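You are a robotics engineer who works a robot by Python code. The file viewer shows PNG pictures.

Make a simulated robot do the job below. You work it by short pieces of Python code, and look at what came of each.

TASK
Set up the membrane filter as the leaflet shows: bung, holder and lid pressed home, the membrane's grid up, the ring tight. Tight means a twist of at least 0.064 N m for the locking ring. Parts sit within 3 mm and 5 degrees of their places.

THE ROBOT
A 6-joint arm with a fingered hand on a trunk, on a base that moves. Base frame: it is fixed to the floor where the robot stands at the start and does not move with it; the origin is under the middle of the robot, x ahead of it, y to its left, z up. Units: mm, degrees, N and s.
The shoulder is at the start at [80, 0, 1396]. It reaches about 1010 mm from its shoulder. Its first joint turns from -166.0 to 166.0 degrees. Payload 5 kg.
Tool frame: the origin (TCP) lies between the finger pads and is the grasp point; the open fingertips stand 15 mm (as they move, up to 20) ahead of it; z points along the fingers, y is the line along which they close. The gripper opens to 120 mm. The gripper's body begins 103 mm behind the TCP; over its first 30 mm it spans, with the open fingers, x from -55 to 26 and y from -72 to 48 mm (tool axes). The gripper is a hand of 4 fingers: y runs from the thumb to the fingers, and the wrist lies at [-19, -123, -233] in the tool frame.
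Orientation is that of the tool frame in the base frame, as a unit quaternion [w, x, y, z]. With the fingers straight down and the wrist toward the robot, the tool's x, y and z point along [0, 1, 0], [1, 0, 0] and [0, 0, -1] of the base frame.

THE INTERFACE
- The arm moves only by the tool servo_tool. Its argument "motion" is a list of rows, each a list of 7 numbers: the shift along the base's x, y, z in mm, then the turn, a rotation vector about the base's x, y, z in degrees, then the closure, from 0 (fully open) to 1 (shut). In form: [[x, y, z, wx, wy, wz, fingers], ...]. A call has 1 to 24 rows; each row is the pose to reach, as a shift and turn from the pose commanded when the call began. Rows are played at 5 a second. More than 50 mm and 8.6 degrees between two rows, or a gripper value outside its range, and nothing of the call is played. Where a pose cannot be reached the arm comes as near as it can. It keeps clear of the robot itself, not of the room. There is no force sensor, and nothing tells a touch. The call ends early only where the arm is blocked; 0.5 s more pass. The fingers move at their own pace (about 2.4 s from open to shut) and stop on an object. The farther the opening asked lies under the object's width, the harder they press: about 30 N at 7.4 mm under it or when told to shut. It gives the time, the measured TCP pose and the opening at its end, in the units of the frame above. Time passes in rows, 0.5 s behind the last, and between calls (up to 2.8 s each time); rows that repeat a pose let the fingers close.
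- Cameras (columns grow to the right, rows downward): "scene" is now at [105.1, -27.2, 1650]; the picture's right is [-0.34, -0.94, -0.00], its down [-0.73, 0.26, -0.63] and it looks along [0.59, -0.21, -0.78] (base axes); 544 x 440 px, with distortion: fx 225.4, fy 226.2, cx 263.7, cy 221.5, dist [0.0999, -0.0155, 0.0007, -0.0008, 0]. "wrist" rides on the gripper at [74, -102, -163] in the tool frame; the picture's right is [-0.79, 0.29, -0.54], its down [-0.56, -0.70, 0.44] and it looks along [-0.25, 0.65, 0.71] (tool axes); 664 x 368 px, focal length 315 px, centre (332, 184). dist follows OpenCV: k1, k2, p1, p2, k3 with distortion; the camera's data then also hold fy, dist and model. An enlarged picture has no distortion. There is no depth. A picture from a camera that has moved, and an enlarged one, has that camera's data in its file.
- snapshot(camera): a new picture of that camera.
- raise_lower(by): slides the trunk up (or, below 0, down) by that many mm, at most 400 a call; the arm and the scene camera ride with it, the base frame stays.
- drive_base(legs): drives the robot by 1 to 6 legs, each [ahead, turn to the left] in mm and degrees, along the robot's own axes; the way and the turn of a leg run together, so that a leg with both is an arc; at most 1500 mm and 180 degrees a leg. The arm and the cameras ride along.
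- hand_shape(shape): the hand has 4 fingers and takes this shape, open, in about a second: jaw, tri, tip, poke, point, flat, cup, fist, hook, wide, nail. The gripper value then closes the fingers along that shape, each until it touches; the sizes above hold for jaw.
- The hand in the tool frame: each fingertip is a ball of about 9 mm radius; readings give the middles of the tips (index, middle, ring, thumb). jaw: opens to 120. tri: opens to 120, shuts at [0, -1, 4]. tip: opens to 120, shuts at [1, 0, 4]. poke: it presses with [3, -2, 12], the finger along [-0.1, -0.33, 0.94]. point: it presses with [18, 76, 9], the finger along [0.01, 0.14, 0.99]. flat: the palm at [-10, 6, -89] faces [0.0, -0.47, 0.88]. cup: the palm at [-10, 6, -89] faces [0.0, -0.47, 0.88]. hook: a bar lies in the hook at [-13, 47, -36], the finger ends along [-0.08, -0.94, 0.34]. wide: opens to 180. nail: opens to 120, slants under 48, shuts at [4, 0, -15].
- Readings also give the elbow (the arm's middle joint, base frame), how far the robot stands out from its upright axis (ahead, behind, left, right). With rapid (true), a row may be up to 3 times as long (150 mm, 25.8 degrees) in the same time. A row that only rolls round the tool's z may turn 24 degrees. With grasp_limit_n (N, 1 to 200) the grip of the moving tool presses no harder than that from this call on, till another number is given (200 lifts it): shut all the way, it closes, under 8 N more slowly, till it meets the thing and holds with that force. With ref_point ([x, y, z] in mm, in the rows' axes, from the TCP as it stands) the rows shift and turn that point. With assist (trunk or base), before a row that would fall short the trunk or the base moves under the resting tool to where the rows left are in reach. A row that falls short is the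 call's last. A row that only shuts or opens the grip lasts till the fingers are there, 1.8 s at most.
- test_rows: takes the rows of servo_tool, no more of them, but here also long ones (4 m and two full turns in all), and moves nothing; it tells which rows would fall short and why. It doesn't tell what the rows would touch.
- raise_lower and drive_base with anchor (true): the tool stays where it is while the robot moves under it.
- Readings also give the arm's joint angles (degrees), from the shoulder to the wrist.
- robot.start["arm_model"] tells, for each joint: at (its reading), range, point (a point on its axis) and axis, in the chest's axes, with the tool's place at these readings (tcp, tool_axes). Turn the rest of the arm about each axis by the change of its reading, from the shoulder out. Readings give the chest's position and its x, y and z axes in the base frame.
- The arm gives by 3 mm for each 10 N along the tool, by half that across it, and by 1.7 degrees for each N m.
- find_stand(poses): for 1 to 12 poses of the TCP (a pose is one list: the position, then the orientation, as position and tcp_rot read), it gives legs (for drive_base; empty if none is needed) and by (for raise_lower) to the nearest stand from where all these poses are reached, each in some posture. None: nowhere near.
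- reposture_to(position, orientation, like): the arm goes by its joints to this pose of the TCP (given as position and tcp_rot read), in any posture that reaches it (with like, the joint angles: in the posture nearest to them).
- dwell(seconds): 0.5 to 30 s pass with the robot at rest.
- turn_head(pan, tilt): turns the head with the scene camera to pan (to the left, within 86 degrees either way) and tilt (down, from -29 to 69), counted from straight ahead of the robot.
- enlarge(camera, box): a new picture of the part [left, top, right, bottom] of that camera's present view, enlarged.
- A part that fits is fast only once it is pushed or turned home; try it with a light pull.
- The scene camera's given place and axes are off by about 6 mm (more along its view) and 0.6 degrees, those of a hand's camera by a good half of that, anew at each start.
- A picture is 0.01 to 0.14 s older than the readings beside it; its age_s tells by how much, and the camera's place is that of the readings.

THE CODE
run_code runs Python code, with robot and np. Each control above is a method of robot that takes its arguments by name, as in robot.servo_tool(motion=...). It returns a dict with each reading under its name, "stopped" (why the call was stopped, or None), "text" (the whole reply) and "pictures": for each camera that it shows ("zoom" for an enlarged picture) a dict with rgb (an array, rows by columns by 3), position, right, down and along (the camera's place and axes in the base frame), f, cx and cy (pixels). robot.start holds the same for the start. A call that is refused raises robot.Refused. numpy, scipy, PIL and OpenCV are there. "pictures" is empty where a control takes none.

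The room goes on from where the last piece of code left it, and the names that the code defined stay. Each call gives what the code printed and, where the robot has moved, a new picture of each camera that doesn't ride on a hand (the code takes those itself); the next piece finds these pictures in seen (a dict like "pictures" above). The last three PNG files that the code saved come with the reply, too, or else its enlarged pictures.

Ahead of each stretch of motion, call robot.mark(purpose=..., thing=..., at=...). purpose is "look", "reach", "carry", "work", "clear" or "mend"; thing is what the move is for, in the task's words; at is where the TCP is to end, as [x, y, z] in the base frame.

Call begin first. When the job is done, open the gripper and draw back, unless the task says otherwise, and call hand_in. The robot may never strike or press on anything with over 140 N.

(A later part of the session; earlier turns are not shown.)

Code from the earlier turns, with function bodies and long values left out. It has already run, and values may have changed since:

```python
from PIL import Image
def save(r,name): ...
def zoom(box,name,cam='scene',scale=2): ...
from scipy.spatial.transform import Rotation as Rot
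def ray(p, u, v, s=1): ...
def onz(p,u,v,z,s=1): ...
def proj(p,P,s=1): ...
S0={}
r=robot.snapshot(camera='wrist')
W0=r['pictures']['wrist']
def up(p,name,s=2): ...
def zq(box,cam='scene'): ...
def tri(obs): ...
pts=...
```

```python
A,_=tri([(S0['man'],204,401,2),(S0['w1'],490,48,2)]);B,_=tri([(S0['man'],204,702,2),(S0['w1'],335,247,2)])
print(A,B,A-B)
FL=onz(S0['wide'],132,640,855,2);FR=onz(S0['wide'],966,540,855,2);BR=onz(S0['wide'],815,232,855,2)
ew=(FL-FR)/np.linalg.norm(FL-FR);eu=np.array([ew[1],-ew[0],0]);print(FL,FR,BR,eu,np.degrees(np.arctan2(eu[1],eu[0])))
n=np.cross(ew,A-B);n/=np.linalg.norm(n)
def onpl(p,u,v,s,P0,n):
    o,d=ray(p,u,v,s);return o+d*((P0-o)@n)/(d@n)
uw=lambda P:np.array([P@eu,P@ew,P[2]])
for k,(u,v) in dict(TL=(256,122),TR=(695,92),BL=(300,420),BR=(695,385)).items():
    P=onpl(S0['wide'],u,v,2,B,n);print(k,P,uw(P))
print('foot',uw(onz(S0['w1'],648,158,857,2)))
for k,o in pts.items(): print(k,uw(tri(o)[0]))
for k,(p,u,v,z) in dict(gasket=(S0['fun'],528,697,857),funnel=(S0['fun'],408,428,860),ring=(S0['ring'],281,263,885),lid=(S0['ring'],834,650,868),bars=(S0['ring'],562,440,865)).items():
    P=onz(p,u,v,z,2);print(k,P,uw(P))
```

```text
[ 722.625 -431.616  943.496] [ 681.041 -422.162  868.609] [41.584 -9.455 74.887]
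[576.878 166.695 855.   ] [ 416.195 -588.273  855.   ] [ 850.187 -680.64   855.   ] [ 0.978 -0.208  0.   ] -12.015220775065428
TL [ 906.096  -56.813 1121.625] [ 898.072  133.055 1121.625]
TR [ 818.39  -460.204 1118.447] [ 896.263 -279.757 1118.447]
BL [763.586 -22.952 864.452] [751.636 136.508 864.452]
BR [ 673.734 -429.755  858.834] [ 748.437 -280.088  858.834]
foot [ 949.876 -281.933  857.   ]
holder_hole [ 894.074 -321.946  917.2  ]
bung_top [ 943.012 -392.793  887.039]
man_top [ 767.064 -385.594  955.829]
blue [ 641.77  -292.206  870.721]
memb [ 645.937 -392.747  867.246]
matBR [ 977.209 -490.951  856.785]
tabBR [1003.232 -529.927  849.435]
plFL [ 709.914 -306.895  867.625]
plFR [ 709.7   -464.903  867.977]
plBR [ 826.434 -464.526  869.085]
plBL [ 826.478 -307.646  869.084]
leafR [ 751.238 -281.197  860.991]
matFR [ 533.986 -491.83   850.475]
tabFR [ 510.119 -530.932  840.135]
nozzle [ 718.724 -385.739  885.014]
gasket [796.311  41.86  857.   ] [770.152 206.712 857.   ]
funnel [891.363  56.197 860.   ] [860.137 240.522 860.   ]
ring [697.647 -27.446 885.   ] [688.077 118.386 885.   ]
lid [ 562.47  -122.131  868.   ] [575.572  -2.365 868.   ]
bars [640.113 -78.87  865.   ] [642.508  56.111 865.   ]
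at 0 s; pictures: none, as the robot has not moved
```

```python
from scipy.optimize import least_squares
AM=robot.start['arm_model']
q0=np.array(AM['at']);PT=np.array(AM['point']);AX=np.array(AM['axis']);RG=np.array(AM['range'])
T0=np.array(AM['tcp']);R0=np.array(AM['tool_axes']).T
def fk(q):
    R=np.eye(3);t=np.zeros(3);pts=[]
    for i in range(7):
        pts.append(R@PT[i]+t)
        if i==2: continue
        Ri=Rot.from_rotvec(AX[i]/np.linalg.norm(AX[i])*np.radians(q[i]-q0[i])).as_matrix()
        t=R@(PT[i]-Ri@PT[i])+t;R=R@Ri
    return R@T0+t,R@R0,pts
idx=[0,1,3,4,5,6]
def ik(P,R,qi):
    def f(x):
        q=np.zeros(7);q[idx]=x;p,r,_=fk(q)
        return np.r_[p-P,300*Rot.from_matrix(r@R.T).as_rotvec()]
    s=least_squares(f,np.clip(np.array(qi)[idx],RG[idx,0]+.1,RG[idx,1]-.1),bounds=(RG[idx,0],RG[idx,1]))
    q=np.zeros(7);q[idx]=s.x;return q,np.linalg.norm(s.fun)
def Rdown(yaw):
    c,s=np.cos(np.radians(yaw)),np.sin(np.radians(yaw))
    return np.array([[-s,c,0],[c,s,0],[0,0,-1.]]).T
np.set_printoptions(precision=0,suppress=True,linewidth=150)
tasks=dict(bung=(943,-393,880,15),holder=(894,-322,922,15),man=(767,-386,975,15),manhi=(767,-386,1150,15),ringA=(767,-386,1035,70),ringB=(767,-386,1035,-50),blue=(642,-292,866,15),gask=(770,207,860,20),fun=(860,240,930,25),ring=(688,118,880,15),lid=(576,-2,880,15))
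for (u0,w0,h,zs) in [(170,-130,0,1396),(170,-60,0,1396),(150,-130,0,1350)]:
    print(u0,w0,h,zs)
    for k,(u,w,z,a) in tasks.items():
        Rh=Rot.from_euler('z',-h,degrees=True).as_matrix()
        P=Rh@np.array([u-u0,w-w0,z-zs])
        q,e=ik(P,Rdown(a-h),[20,50,0,60,20,-70,-20]);print('  ',k,q,round(e),'elbow z',round(fk(q)[2][3][2]+zs))
def quat(R):
    x,y,z,w=Rot.from_matrix(R).as_quat();return [w,x,y,z]
B=lambda u,w,z:u*eu+w*ew+np.array([0,0,z])
print(robot.find_stand(poses=[list(map(float,B(u,w,z)))+quat(Rdown(a-12)) for u,w,z,a in tasks.values()]))
```

```text
170 -130 0 1396
   bung [ 28.  46.   0.  47.  27. -66. -49.] 0 elbow z 1139
   holder [ 25.  32.   0.  78.  23. -81. -37.] 0 elbow z 1073
   man [ 37.  25.   0. 100.  29. -99. -41.] 0 elbow z 1043
   manhi [  38.   39.    0.  107.   34. -115.  -29.] 20 elbow z 1105
   ringA [  37.   44.    0.   71.   43. -115.  -86.] 52 elbow z 1130
   ringB [  22.   24.    0.  114.  -17. -104.   19.] 0 elbow z 1041
   blue [ 37.  -2.   0. 117.  28. -91. -46.] 0 elbow z 988
   gask [-34.  18.   0.  91.  -9. -73.  14.] 0 elbow z 1020
   fun [-31.  34.   0.  77.  -4. -74.   5.] 0 elbow z 1078
   ring [-31.   3.   0. 114. -10. -82.  15.] 0 elbow z 992
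   lid [-20. -19.   0. 135.  -3. -79.   5.] 0 elbow z 999
170 -60 0 1396
   bung [ 34.  60.   0.  17.  33. -55. -63.] 0 elbow z 1228
   holder [ 31.  38.   0.  69.  26. -80. -44.] 0 elbow z 1097
   man [ 43.  31.   0.  90.  31. -98. -47.] 0 elbow z 1066
   manhi [  43.   45.    0.   97.   35. -115.  -35.] 7 elbow z 1134
   ringA [  42.   55.    0.   50.   39. -115.  -97.] 35 elbow z 1196
   ringB [  30.   28.    0.  108.  -12. -100.   14.] 0 elbow z 1053
   blue [ 45.   5.   0. 110.  32. -93. -52.] 0 elbow z 993
   gask [-27.  13.   0.  98.  -4. -74.   6.] 0 elbow z 1008
   fun [-24.  29.   0.  85.   0. -77.  -1.] 0 elbow z 1059
   ring [-21.  -1.   0. 119.  -4. -81.   6.] 0 elbow z 988
   lid [ -2. -21.   0. 137.   8. -79. -12.] 0 elbow z 1003
150 -130 0 1350
   bung [ 28.  49.   0.  47.  26. -69. -46.] 0 elbow z 1115
   holder [ 24.  37.   0.  78.  22. -85. -35.] 0 elbow z 1049
   man [  36.   30.    0.  100.   29. -103.  -37.] 0 elbow z 1018
   manhi [  37.   45.    0.  103.   34. -115.  -27.] 31 elbow z 1090
   ringA [  36.   51.    0.   65.   44. -115.  -84.] 60 elbow z 1123
   ringB [  22.   31.    0.  112.  -18. -109.   18.] 0 elbow z 1020
   blue [ 36.   3.   0. 120.  28. -97. -41.] 0 elbow z 946
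   gask [-33.  22.   0.  93.  -8. -78.  12.] 0 elbow z 986
   fun [-30.  38.   0.  77.  -3. -78.   4.] 0 elbow z 1054
   ring [-30.   8.   0. 117.  -9. -88.  12.] 0 elbow z 952
   lid [-18. -13.   0. 139.  -2. -89.   3.] 0 elbow z 945
{'stopped': None, 'text': 'legs: None\nby: None', 'legs': None, 'by': None, 'pictures': {}}
at 0 s; pictures: scene
```

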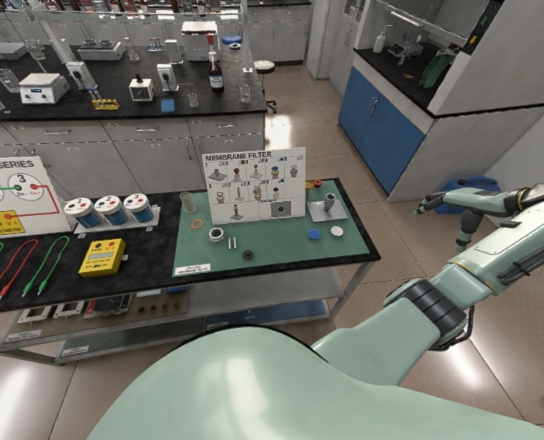

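```python
for (u0,w0,h,zs) in [(160,-130,0,1450),(160,-130,0,1500),(160,-130,0,1555),(160,-70,0,1500)]:
    ok=[]
    for a in range(-130,111,10):
        P=np.array([767-u0,-386-w0,1025-zs])
        q,e=ik(P,Rdown(a),[20,50,0,60,20*np.sign(a+25),-70,-a-25])
        if e<1: ok.append(a)
    print(u0,w0,zs,ok)
for n in (['bung','holder','man'],['bung','holder','man','blue','gask','fun','ring','lid'],['bung']):
    print(robot.find_stand(poses=[list(map(float,B(*tasks[k][:3])))+quat(Rdown(tasks[k][3]-12)) for k in n])['text'])
print(robot.find_stand(poses=[list(map(float,B(1300,0,950)))+quat(Rdown(-12))])['text'])
```

```text
160 -130 1450 [-100, -90, -80, -70, -60, -50, -40, -30, -20, -10, 0, 10, 20, 30, 40, 50, 60]
160 -130 1500 [-110, -100, -90, -80, -70, -60, -50, -40, -30, -20, -10, 0, 10, 20, 30, 40, 50, 60, 70, 80]
160 -130 1555 [-130, -120, -110, -100, -90, -80, -70, -60, -50, -40, -30, -20, -10, 0, 10, 20, 30, 40, 50, 60, 70, 80, 90, 100]
160 -70 1500 [-130, -120, -110, -100, -90, -80, -70, -60, -50, -40, -30, -20, -10, 0, 10, 20, 30, 40, 50, 60, 70, 80, 90]
legs: [[0.0, -56.3], [270.4, 0.0], [0.0, 56.3]]
by: -100.0
legs: [[0.0, -56.3], [270.4, 0.0], [0.0, 41.3]]
by: -100.0
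legs: [[0.0, -80.5], [456.2, 0.0], [0.0, 80.5]]
by: -200.0
legs: None
by: None
at 0 s; pictures: scene
```

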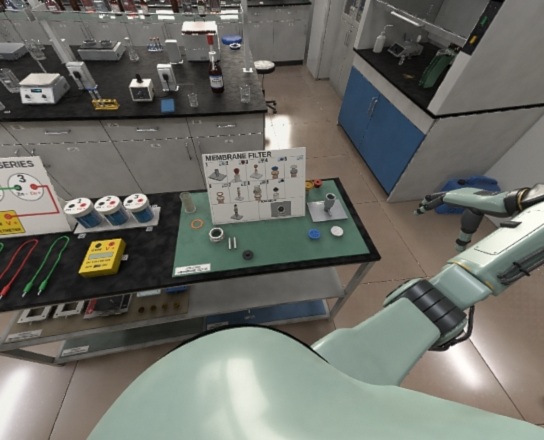

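```python
for u in (1000,1050,1080,1110,1140,1170):
    r=robot.find_stand(poses=[list(map(float,B(u,-100,1000)))+quat(Rdown(-12))])
    if r['legs']:
        h=0;P=np.zeros(3)
        for d,t in r['legs']:
            P+=d*np.array([np.cos(np.radians(h)),np.sin(np.radians(h)),0]);h+=t
        print(u,uw(P),h,r['by'])
    else: print(u,r['text'])
robot.mark(purpose='look',thing='floor to the right of the robot',at=[323,-637,1114])
r=robot.turn_head(pan=-80,tilt=45);print(r['text'])
```

```text
1000 [ 194. -189.    0.] 0.0 -100.0
1050 [ 194. -189.    0.] 0.0 -100.0
1080 [ 194. -189.    0.] 0.0 -100.0
1110 legs: None
by: None
1140 legs: None
by: None
1170 legs: None
by: None
t: 1.7
position: [323.3, -636.7, 1114.1]
tcp_rot: [0.0, 0.707, 0.707, -0.001]
width: 119.5
shape: jaw
fingertips: [[8.4, 68.2, 3.8], [-13.6, 68.7, 4.7], [-36.9, 68.8, 0.4], [0.1, -69.8, 1.6]]
joint angles: [79.6, 56.0, 0.0, 66.1, 38.8, -109.4, -62.1]
elbow: [143.7, -351.2, 1200.7]
trunk travel left (down, up): [-675.0, 165.0]
robot x, y, heading: [0.2, -2.1, -0.1]
stands out: [416.0, 296.0, 338.0, 710.0]
chest position: [0.2, -0.1, 1395.0]
chest axes: [[1.0, 0.0, 0.0], [0.0, 1.0, 0.0003], [0.0, -0.0003, 1.0]]
head pan, tilt: [-79.9, 45.1]
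at 2 s; pictures: scene
```

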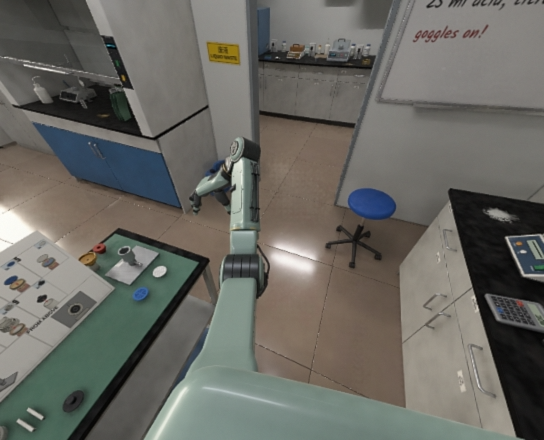

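```python
p=seen['scene'];S0['pan80']=p
print({k:v for k,v in p.items() if k!='rgb'})
for u,v,z in [(402,380,0),(400,265,0),(449,188,900),(500,380,900),(355,265,0)]:
    P=onz(p,u,v,z);print(P,uw(P))
S0['pan80man']=zoom([70,225,175,310],'a.png')
```

```text
{'position': array([  45.,  -84., 1658.]), 'right': array([-1., -0.,  0.]), 'down': array([-0.,  1., -1.]), 'along': array([ 0., -1., -1.]), 'f': 225.4, 'cx': 263.7, 'cy': 221.5, 'fy': 226.2, 'dist': array([ 0., -0.,  0., -0.,  0.]), 'model': 'radial', 'age_s': 0.024}
[-698. -563.    0.] [-565. -696.    0.]
[ -894. -1403.     0.] [ -582. -1559.     0.]
[ -736. -1242.   900.] [ -461. -1368.   900.]
[-540. -359.  900.] [-453. -464.  900.]
[ -530. -1331.     0.] [ -241. -1413.     0.]
at 2 s; pictures: a.png
```

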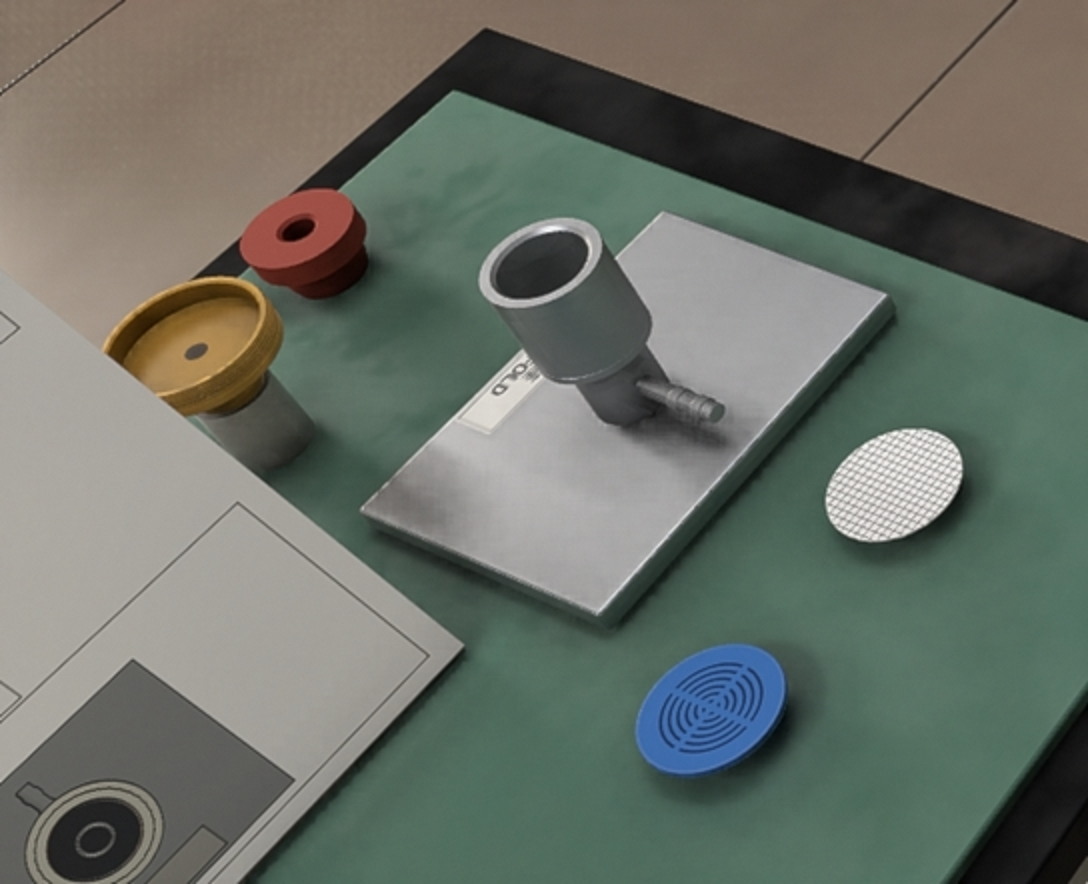

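```python
np.set_printoptions(precision=2,suppress=True,linewidth=150)
robot.mark(purpose='reach',thing='bung',at=[321,-874,1114])
r=robot.drive_base(legs=[[0,-65],[130,0],[110,53]]);print(r['stopped'],r['text'])
r=robot.turn_head(pan=-12,tilt=52);print(r['text'])
```

```text
None t: 9.6
position: [309.3, -881.5, 1114.0]
tcp_rot: [0.0, 0.781, 0.624, 0.001]
width: 119.6
shape: jaw
fingertips: [[8.4, 68.2, 3.8], [-13.6, 68.7, 4.7], [-36.9, 68.8, 0.4], [0.1, -69.8, 1.6]]
joint angles: [79.6, 56.0, 0.0, 66.0, 38.9, -109.4, -62.1]
elbow: [199.5, -566.2, 1199.8]
trunk travel left (down, up): [-675.0, 165.0]
robot x, y, heading: [135.1, -190.6, -12.6]
stands out: [416.0, 296.0, 338.0, 711.0]
chest position: [135.3, -188.2, 1395.3]
chest axes: [[0.9751, -0.2217, -0.0005], [0.2217, 0.9751, 0.0002], [0.0004, -0.0003, 1.0]]
head pan, tilt: [-79.9, 45.1]
t: 11.4
position: [309.6, -882.1, 1115.8]
tcp_rot: [0.0, 0.781, 0.624, 0.001]
width: 119.6
shape: jaw
fingertips: [[8.4, 68.2, 3.8], [-13.6, 68.7, 4.7], [-36.9, 68.8, 0.4], [0.1, -69.8, 1.6]]
joint angles: [79.6, 56.0, 0.0, 66.0, 38.9, -109.4, -62.1]
elbow: [199.5, -566.2, 1199.8]
trunk travel left (down, up): [-675.0, 165.0]
robot x, y, heading: [135.1, -190.6, -12.6]
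stands out: [415.0, 296.0, 338.0, 711.0]
chest position: [135.2, -188.4, 1395.7]
chest axes: [[0.9751, -0.2217, 0.0], [0.2217, 0.9751, 0.0003], [-0.0001, -0.0003, 1.0]]
head pan, tilt: [-12.1, 51.9]
at 11 s; pictures: scene
```

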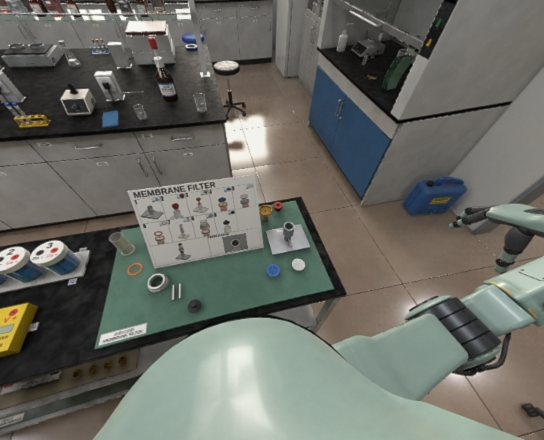

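```python
S1={};S1['full']=seen['scene'];R1=r
S1['man']=zoom([245,195,320,256],'a.png');S1['discs']=zoom([250,232,325,293],'b.png');S1['left']=zoom([100,222,215,320],'c.png')
S1['w']=robot.snapshot(camera='wrist')['pictures']['wrist']
print({k:v for k,v in S1['man'].items() if k!='rgb'})
```

```text
{'position': array([ 235.3, -228.7, 1648.7]), 'right': array([-0.42, -0.91, -0.  ]), 'down': array([-0.71,  0.33, -0.62]), 'along': array([ 0.56, -0.26, -0.79]), 'f': 1641.9, 'cx': 135.8, 'cy': 191.8, 'age_s': 0.032}
at 11 s; pictures: a.png, b.png, c.png
```

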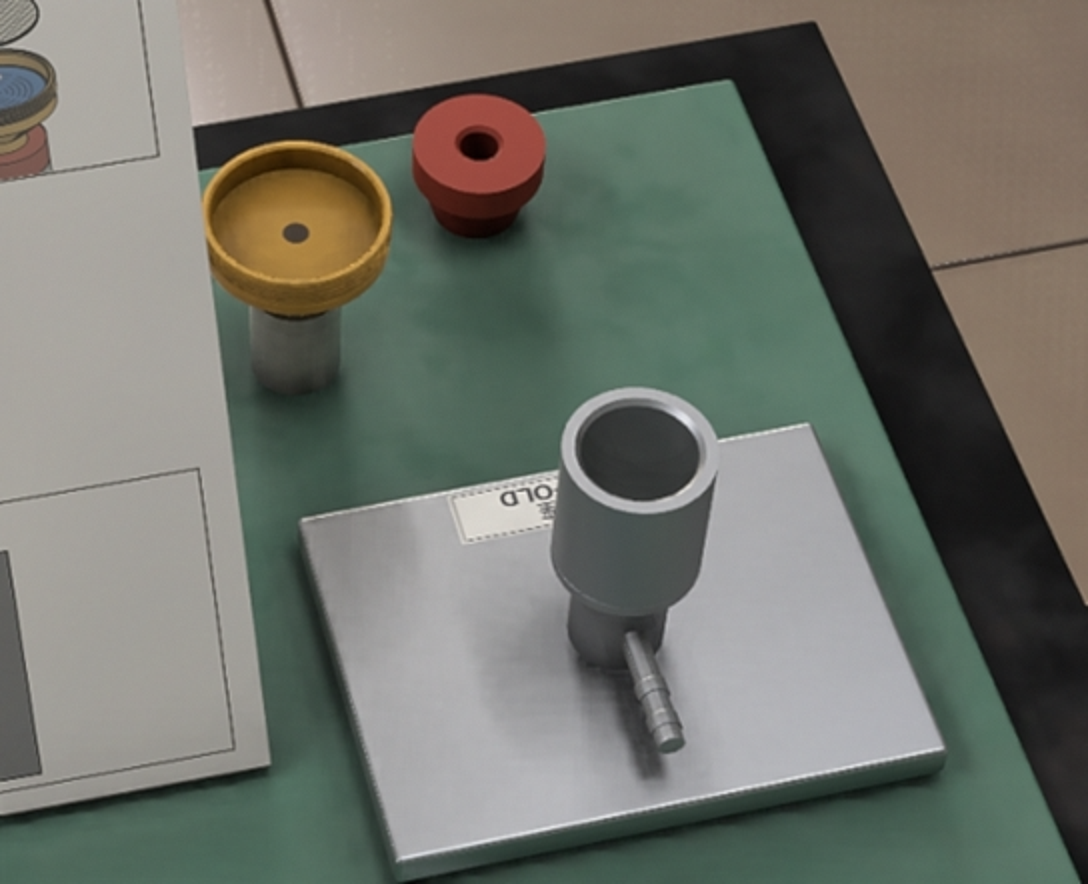

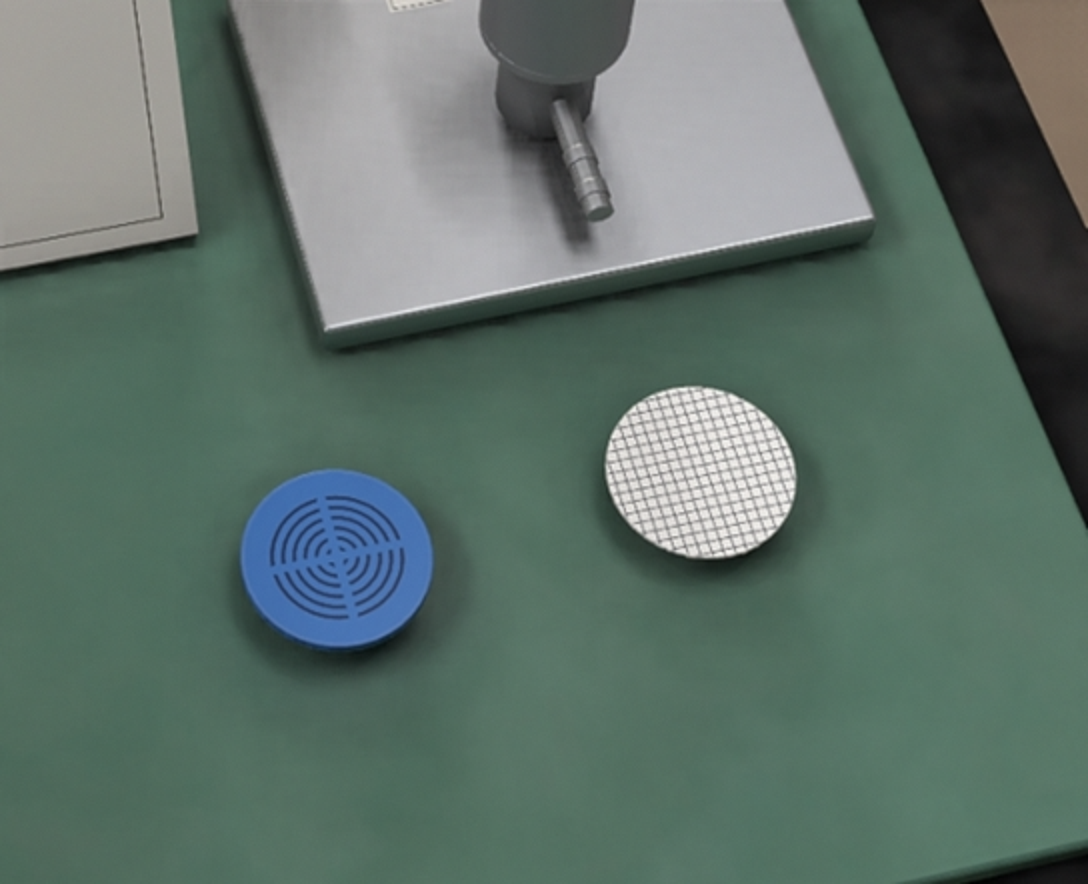

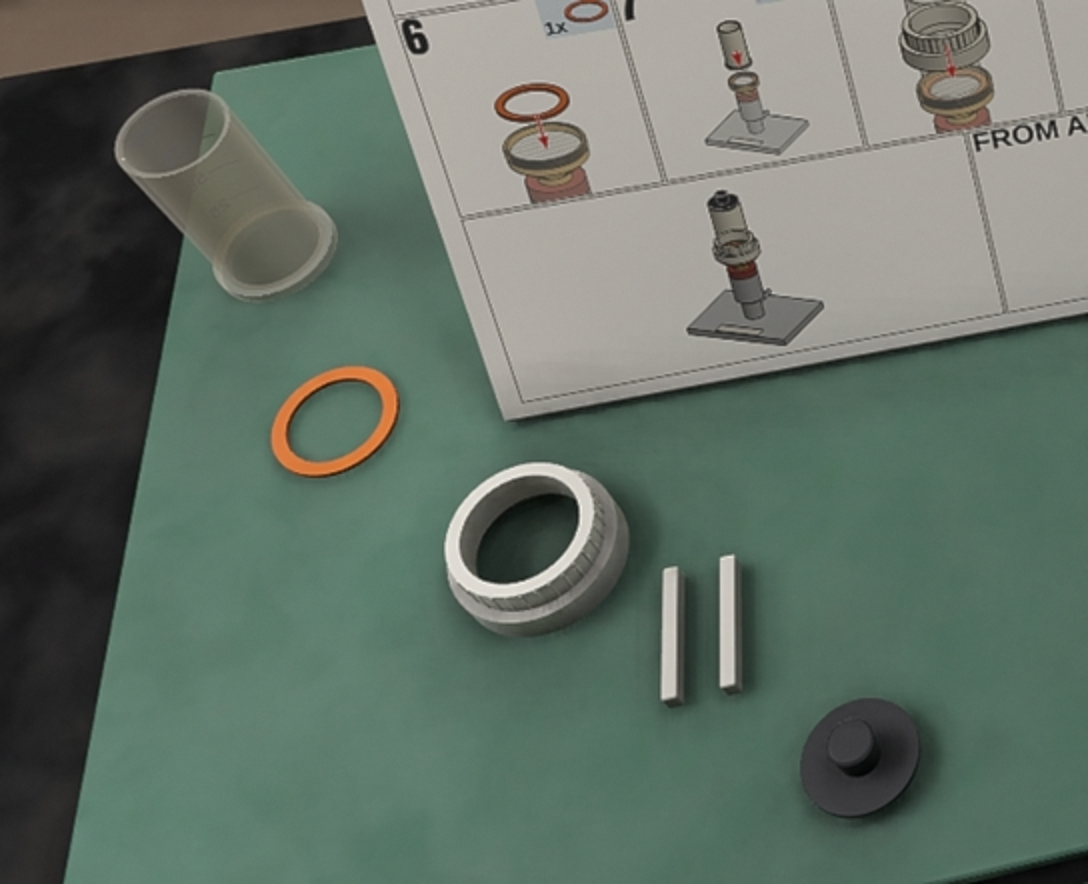

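```python
up(S1['w'],'a.png')
zoom([165,238,200,266],'b.png')
zoom([180,195,235,240],'c.png')
```

```text
at 11 s; pictures: a.png, b.png, c.png
```

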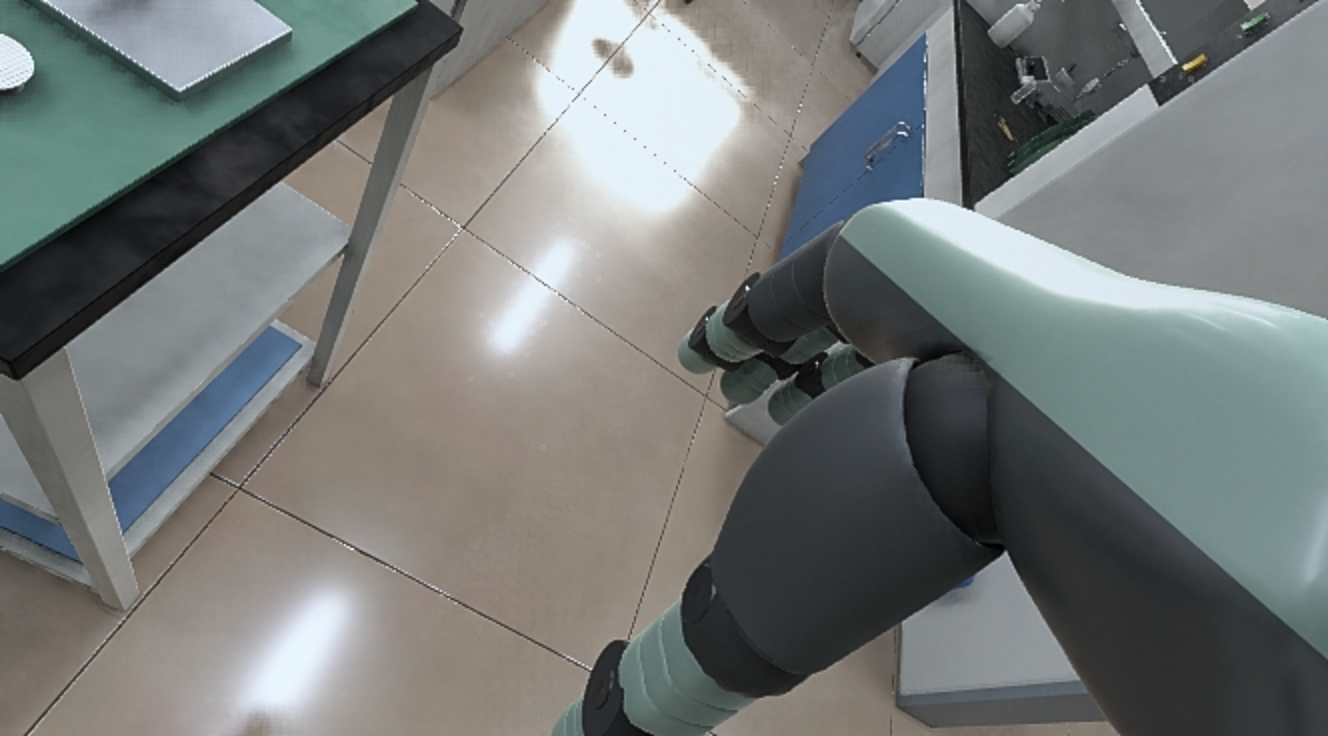

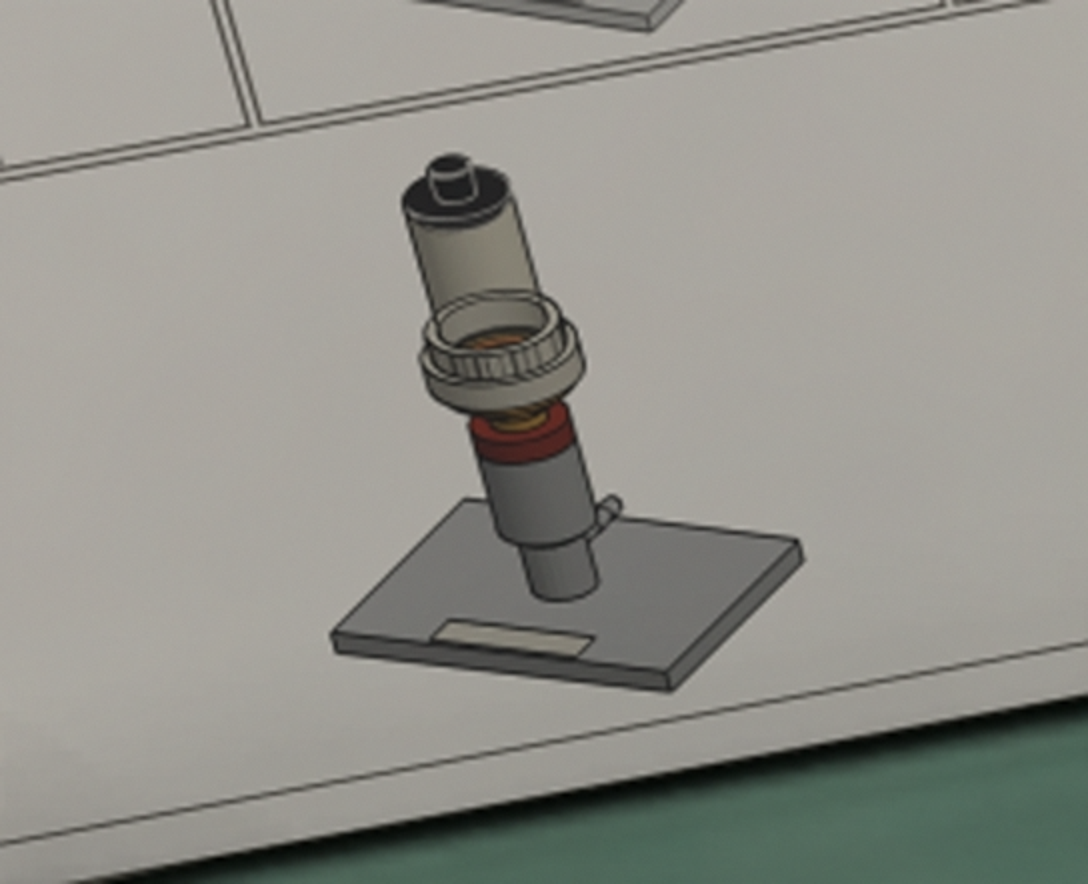

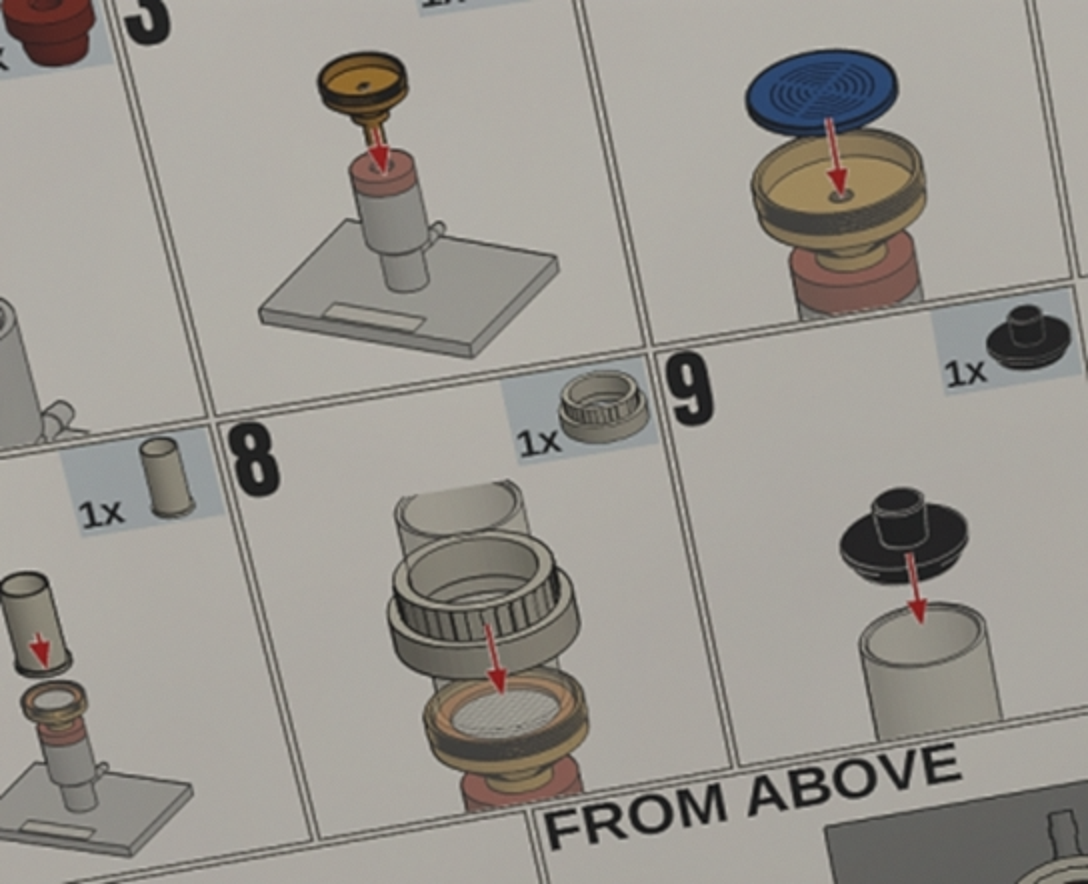

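```python
for k,p in S0.items(): p['cam']='wrist' if k.startswith('w') and k!='wide' else 'scene'; p['pid']='p80' if k.startswith('pan80') else ('w0' if p['cam']=='wrist' else 's0')
W0['cam']='wrist';W0['pid']='w0'
for k,p in S1.items(): p['cam']='wrist' if k=='w' else 'scene'; p['pid']='w1' if k=='w' else 's1'
CAL={'scene':np.zeros(6),'wrist':np.zeros(6)};PN={}
def cor(p,cal=None,pn=None):
    c=(cal or CAL)[p['cam']]
    R=np.array([p['right'],p['down'],p['along']],float).T
    U,_,Vt=np.linalg.svd(R);R=U@Vt
    pos=np.array(p['position'])+R@c[:3]; R=R@Rot.from_rotvec(np.radians(c[3:6])).as_matrix()
    n=(PN if pn is None else pn).get(p.get('pid'))
    if n is not None:
        pos=pos+n[:3];R=Rot.from_rotvec(np.radians(n[3:])).as_matrix()@R
    q=dict(p);q.update(position=pos,right=R[:,0],down=R[:,1],along=R[:,2]);return q
OBS={k:list(v) for k,v in pts.items()}
OBS['leafA']=[(S0['man'],204,401,2),(S0['w1'],490,48,2)];OBS['leafB']=[(S0['man'],204,702,2),(S0['w1'],335,247,2)]
def add(p,s=2,**kw):
    for k,(u,v) in kw.items(): OBS.setdefault(k,[]).append((p,u,v,s))
add(S1['man'],holder_hole=(295,233),bung_top=(479.5,143.5),man_top=(638,450),matBR=(733,81),tabBR=(816,22),plFL=(397,861),plFR=(943,746),plBR=(809,425),plBL=(302,521),nozzle=(671,744),leafA=(200,469),leafB=(234,749))
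add(S1['discs'],blue=(337,556),memb=(700,472))
add(S0['pan80man'],holder_hole=(196,351),bung_top=(297,228),man_top=(541,263),matBR=(453,92),tabBR=(486,28),plFL=(598,614),plFR=(888,295),plBR=(664,213),plBL=(362,510),blue=(711,708),memb=(894,485),nozzle=(716,411))
add(S1['w'],plFR=(181,92),plBR=(291,29),tabBR=(461,28))
for k in ('leafR','tabFR'): OBS.pop(k)
def BA(verbose=True):
    names=list(OBS);pids=sorted({o[0]['pid'] for v in OBS.values() for o in v})
    X0=np.array([tri([(cor(p),u,v,s) for p,u,v,s in OBS[k]])[0] for k in names])
    def unpack(x):
        return {'scene':x[:6],'wrist':x[6:12]},{k:x[12+6*i:18+6*i] for i,k in enumerate(pids)},x[12+6*len(pids):].reshape(-1,3)
    def f(x):
        cal,pn,X=unpack(x);res=[x[:3]/5,x[3:6]/.5,x[6:9]/3,x[9:12]/.3]
        for n in pn.values(): res+=[n[:3]/.7,n[3:]/.06]
        cache={}
        for k,P in zip(names,X):
            for p,u,v,s in OBS[k]:
                if id(p) not in cache: cache[id(p)]=cor(p,cal,pn)
                res.append((proj(cache[id(p)],P,s)[0]-(u,v))/2.0)
        return np.concatenate(res)
    s=least_squares(f,np.r_[CAL['scene'],CAL['wrist'],np.zeros(6*len(pids)),X0.ravel()],loss='soft_l1',f_scale=2)
    cal,pn,X=unpack(s.x);CAL.update(cal);PN.update(pn)
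    sd=np.sqrt(np.diag(np.linalg.inv(s.jac.T@s.jac)))
    if verbose:
        print(cal,sd[:12]);print(pn)
        for k,P,e in zip(names,X,sd[12+6*len(pids):].reshape(-1,3)): print(k,P,uw(P),e,[round(float(np.linalg.norm(proj(cor(p),P,s_)[0]-(u,v))),1) for p,u,v,s_ in OBS[k]])
    return dict(zip(names,X))
XP=BA()
```

```text
{'scene': array([-0.43, -0.58, -5.34,  0.21, -0.06,  0.32]), 'wrist': array([-1.62, -0.45,  1.31, -0.07, -0.16,  0.07])} [2.01 3.13 2.89 0.17 0.16 0.16 2.4  2.49 2.59 0.23 0.2  0.17]
{'p80': array([ 0.07, -0.03,  0.01, -0.  , -0.  , -0.01]), 's0': array([ 0.04, -0.05, -0.07, -0.01, -0.01,  0.  ]), 's1': array([-0.14,  0.04,  0.15,  0.01,  0.01, -0.  ]), 'w0': array([-0.09,  0.09, -0.29,  0.  ,  0.03,  0.01]), 'w1': array([ 0.12, -0.05,  0.2 , -0.  , -0.02, -0.01])}
holder_hole [ 808.16 -500.74  917.48] [ 894.7  -321.54  917.48] [3.97 3.2  4.08] [0.3, 0.4, 0.5, 0.5]
bung_top [ 840.75 -580.18  887.42] [ 943.11 -392.45  887.42] [4.4  3.48 4.35] [0.5, 0.1, 0.8, 0.4]
man_top [ 669.65 -536.2   956.49] [ 766.6  -385.05  956.49] [3.26 2.86 3.64] [0.9, 0.5, 1.4, 0.5]
blue [ 566.65 -418.62  871.86] [ 641.38 -291.48  871.86] [2.69 2.51 3.67] [0.8, 1.5, 1.5, 0.6]
memb [ 548.84 -517.29  869.16] [ 644.5  -391.7   869.16] [2.76 2.62 3.71] [1.1, 0.8, 0.4, 1.0]
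matBR [ 853.62 -683.12  857.06] [ 977.13 -490.45  857.06] [4.95 3.88 4.74] [0.6, 0.1, 1.0, 2.1]
tabBR [ 870.54 -726.63  849.95] [1002.74 -529.49  849.95] [5.15 4.03 4.81] [0.6, 0.2, 1.0, 0.6, 1.9]
plFL [ 629.99 -447.07  868.72] [ 709.25 -306.13  868.72] [3.02 2.7  3.86] [0.2, 1.0, 0.9, 0.5]
plFR [ 596.51 -601.26  869.19] [ 708.61 -463.92  869.19] [3.13 2.87 3.82] [2.2, 1.2, 2.8, 1.7, 0.6]
plBR [ 710.02 -624.97  870.6 ] [ 824.57 -463.48  870.6 ] [3.74 3.2  4.09] [0.5, 0.7, 0.2, 0.8, 0.5]
plBL [ 743.9  -472.25  869.82] [ 825.92 -307.05  869.82] [3.68 3.03 4.16] [1.1, 1.2, 1.2, 0.8]
matFR [ 418.06 -589.73  854.45] [ 531.67 -489.78  854.45] [3.13 2.96 5.45] [0.5, 0.4]
nozzle [ 621.47 -525.94  886.78] [ 717.35 -385.04  886.78] [3.07 2.79 3.79] [0.9, 0.1, 0.4, 1.8]
leafA [ 722.77 -431.37  944.04] [ 796.74 -271.46  944.04] [3.42 2.86 3.83] [1.1, 0.3, 1.3]
leafB [ 681.11 -421.46  869.28] [ 753.92 -270.44  869.28] [3.27 2.79 4.  ] [0.7, 1.2, 0.3]
at 11 s; pictures: none, as the robot has not moved
```

```python
from scipy.ndimage import map_coordinates,gaussian_filter
from PIL import ImageDraw
def circ(C,r,th,nv=None):
    e1=np.array([1.,0,0]);e2=np.array([0,1.,0])
    if nv is not None:
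        nv=np.array(nv,float);nv/=np.linalg.norm(nv);e1=e1-nv*(e1@nv);e1/=np.linalg.norm(e1);e2=np.cross(nv,e1)
    return np.array(C,float)+r*(np.cos(th)[:,None]*e1+np.sin(th)[:,None]*e2)
def edges(p,C,r,th,srch,nv=None,sign=0,thr=3):
    if 'g' not in p: p['g']=gaussian_filter(p['rgb'].astype(float),(0.7,0.7,0))
    q=cor(p);a=proj(q,circ(C,r,th,nv));b=proj(q,circ(C,r,th+.01,nv));t=b-a;t/=np.linalg.norm(t,axis=1)[:,None];n=np.c_[t[:,1],-t[:,0]]
    c=proj(q,C)[0];n*=np.sign(((a-c)*n).sum(1))[:,None]
    ss=np.arange(-srch,srch+.01,.25);out=[]
    H,Wd=p['g'].shape[:2]
    for i in range(len(th)):
        if not(3<a[i,0]<Wd-4 and 3<a[i,1]<H-4): continue
        pr=0
        for o in (-1,0,1):
            xy=a[i]+ss[:,None]*n[i]+o*t[i]
            pr=pr+np.stack([map_coordinates(p['g'][...,ch],[xy[:,1],xy[:,0]],order=1,mode='nearest') for ch in range(3)],1)/3
        d=gaussian_filter(np.gradient(pr,.25,axis=0),(2,0));g=np.linalg.norm(d,axis=1)
        if sign: g=g*(np.sign(d.sum(1))==sign)
        j=np.argmax(g*np.exp(-.25*(ss/srch)**2))
        while 0<j<len(ss)-1 and max(g[j-1],g[j+1])>g[j]: j+=1 if g[j+1]>g[j-1] else -1
        if 0<j<len(ss)-1 and g[j]>thr:
            dj=.5*(g[j-1]-g[j+1])/(g[j-1]-2*g[j]+g[j+1]-1e-9)
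            out.append((th[i],*(a[i]+(ss[j]+.25*dj)*n[i])))
    return np.array(out).reshape(-1,3)
def cres(q,C,r,E,nv=None):
    # signed pixel distance of edge points from the projected circle
    nn=np.array([0,0,1.]) if nv is None else np.array(nv)/np.linalg.norm(nv)
    d=np.outer((E[:,1]-q['cx'])/q['f'],q['right'])+np.outer((E[:,2]-q['cy'])/q['f'],q['down'])+q['along']
    P=q['position']+d*(((np.array(C)-q['position'])@nn)/(d@nn))[:,None]
    v=P-C;v/=np.linalg.norm(v,axis=1)[:,None];Q=C+r*v
    a=proj(q,Q);t=proj(q,Q+.1*np.cross(nn,v))-a;t/=np.linalg.norm(t,axis=1)[:,None]
    e=E[:,1:]-a;return e[:,0]*t[:,1]-e[:,1]*t[:,0]
def arcs(p,C,arc,n=90):
    o=np.array(p['position'])-C;a0=np.arctan2(o[1],o[0])   # 0 = the side facing the camera
    if arc is None: arc=[(-180,178)]
    return np.concatenate([a0+np.radians(np.arange(x,y+.1,360/n)) for x,y in arc])
def fitc(views,C,r,free='xyzr',arc=None,srch=(6,3,2),sign=0,nv=None,quiet=False,name=''):
    x=np.r_[np.array(C,float),r,0,0]
    if nv is not None: x[4:6]=np.array(nv[:2])/nv[2]
    m=np.array([k in free for k in 'xyzrtt'])
    if not isinstance(views,list): views=[views]
    for sr in srch:
        Es=[edges(p,x[:3],x[3],arcs(p,x[:3],arc[i] if isinstance(arc,dict) else arc),sr,[x[4],x[5],1],sign) for i,p in enumerate(views)];qs=[cor(p) for p in views]
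        def f(y):
            z=x.copy();z[m]=y;return np.concatenate([cres(q,z[:3],z[3],E,[z[4],z[5],1]) for q,E in zip(qs,Es) if len(E)])
        s=least_squares(f,x[m],loss='cauchy',f_scale=.5);x[m]=s.x
    if not quiet: print(name,'C',x[:3],'dia %.2f'%(2*x[3]),'tilt',np.degrees(x[4:6]) if 't' in free else '','n',len(s.fun),'mad %.2f'%np.median(abs(s.fun)))
    return dict(C=x[:3].copy(),r=x[3],nv=np.array([x[4],x[5],1]),E=list(zip(views,Es)))
def show(p,name,circles=(),points=(),s=2,E=()):
    im=Image.fromarray(p['rgb']);im=im.resize((im.width*s,im.height*s),Image.BICUBIC);d=ImageDraw.Draw(im);q=cor(p)
    for c in circles:
        if isinstance(c,dict): c=(c['C'],c['r'],c.get('nv'))
        for u,v in proj(q,circ(c[0],c[1],np.linspace(0,6.283,72),c[2] if len(c)>2 else None),s): d.ellipse([u-.8,v-.8,u+.8,v+.8],fill=(0,255,255))
    for P in points:
        u,v=proj(q,P,s)[0];d.line([u-6,v,u+6,v],fill=(255,0,255));d.line([u,v-6,u,v+6],fill=(255,0,255))
    im.save(name)
V=[S1['man'],S0['w3'],S0['man'],S0['pan80man']]
G={}
G['man']=fitc(V,XP['man_top'],20.5,name='man outer')
G['man_in']=fitc(V,XP['man_top']-[0,0,2],15.5,name='man inner')
G['bung']=fitc(V,XP['bung_top'],20,name='bung top')
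G['bunghole']=fitc(V,XP['bung_top']-[0,0,1.5],5.8,name='bung hole',srch=(2,2))
G['hold']=fitc(V[:2],XP['holder_hole']+[0,0,9],28,name='holder rim',arc=[(90,270)])
G['hold_in']=fitc(V[:2],XP['holder_hole']+[0,0,9],25.5,name='holder rim in',arc=[(-60,60)],srch=(2,2))
G['hold_fl']=fitc(V[:2],XP['holder_hole'],25.,name='holder floor',arc=[(110,250)],srch=(3,2),free='xyr')
V2=[S1['discs'],S0['w2'],S0['discs']]
G['blue']=fitc(V2,XP['blue'],24.5,name='blue',arc=[(80,280)])
G['memb']=fitc(V2,XP['memb'],24.5,name='memb',arc=[(80,280)])
show(S1['man'],'a.png',G.values());show(S0['w3'],'b.png',G.values());show(S0['w2'],'c.png',G.values())
```

```text
man outer C [ 669.63 -536.39  956.87] dia 42.00 tilt  n 359 mad 0.10
man inner C [ 669.67 -536.35  955.4 ] dia 31.66 tilt  n 336 mad 0.13
bung top C [ 840.99 -580.32  887.29] dia 42.00 tilt  n 354 mad 0.12
bung hole C [ 840.97 -580.26  885.97] dia 12.02 tilt  n 359 mad 0.15
holder rim C [ 808.33 -500.76  927.27] dia 56.05 tilt  n 89 mad 0.08
holder rim in C [ 808.95 -501.06  924.91] dia 50.37 tilt  n 40 mad 0.21
holder floor C [ 808.35 -500.69  917.48] dia 50.62 tilt  n 69 mad 0.10
blue C [ 567.14 -418.83  871.79] dia 49.76 tilt  n 153 mad 0.07
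memb C [ 549.26 -517.5   869.41] dia 49.97 tilt  n 153 mad 0.13
at 11 s; pictures: a.png, b.png, c.png
```

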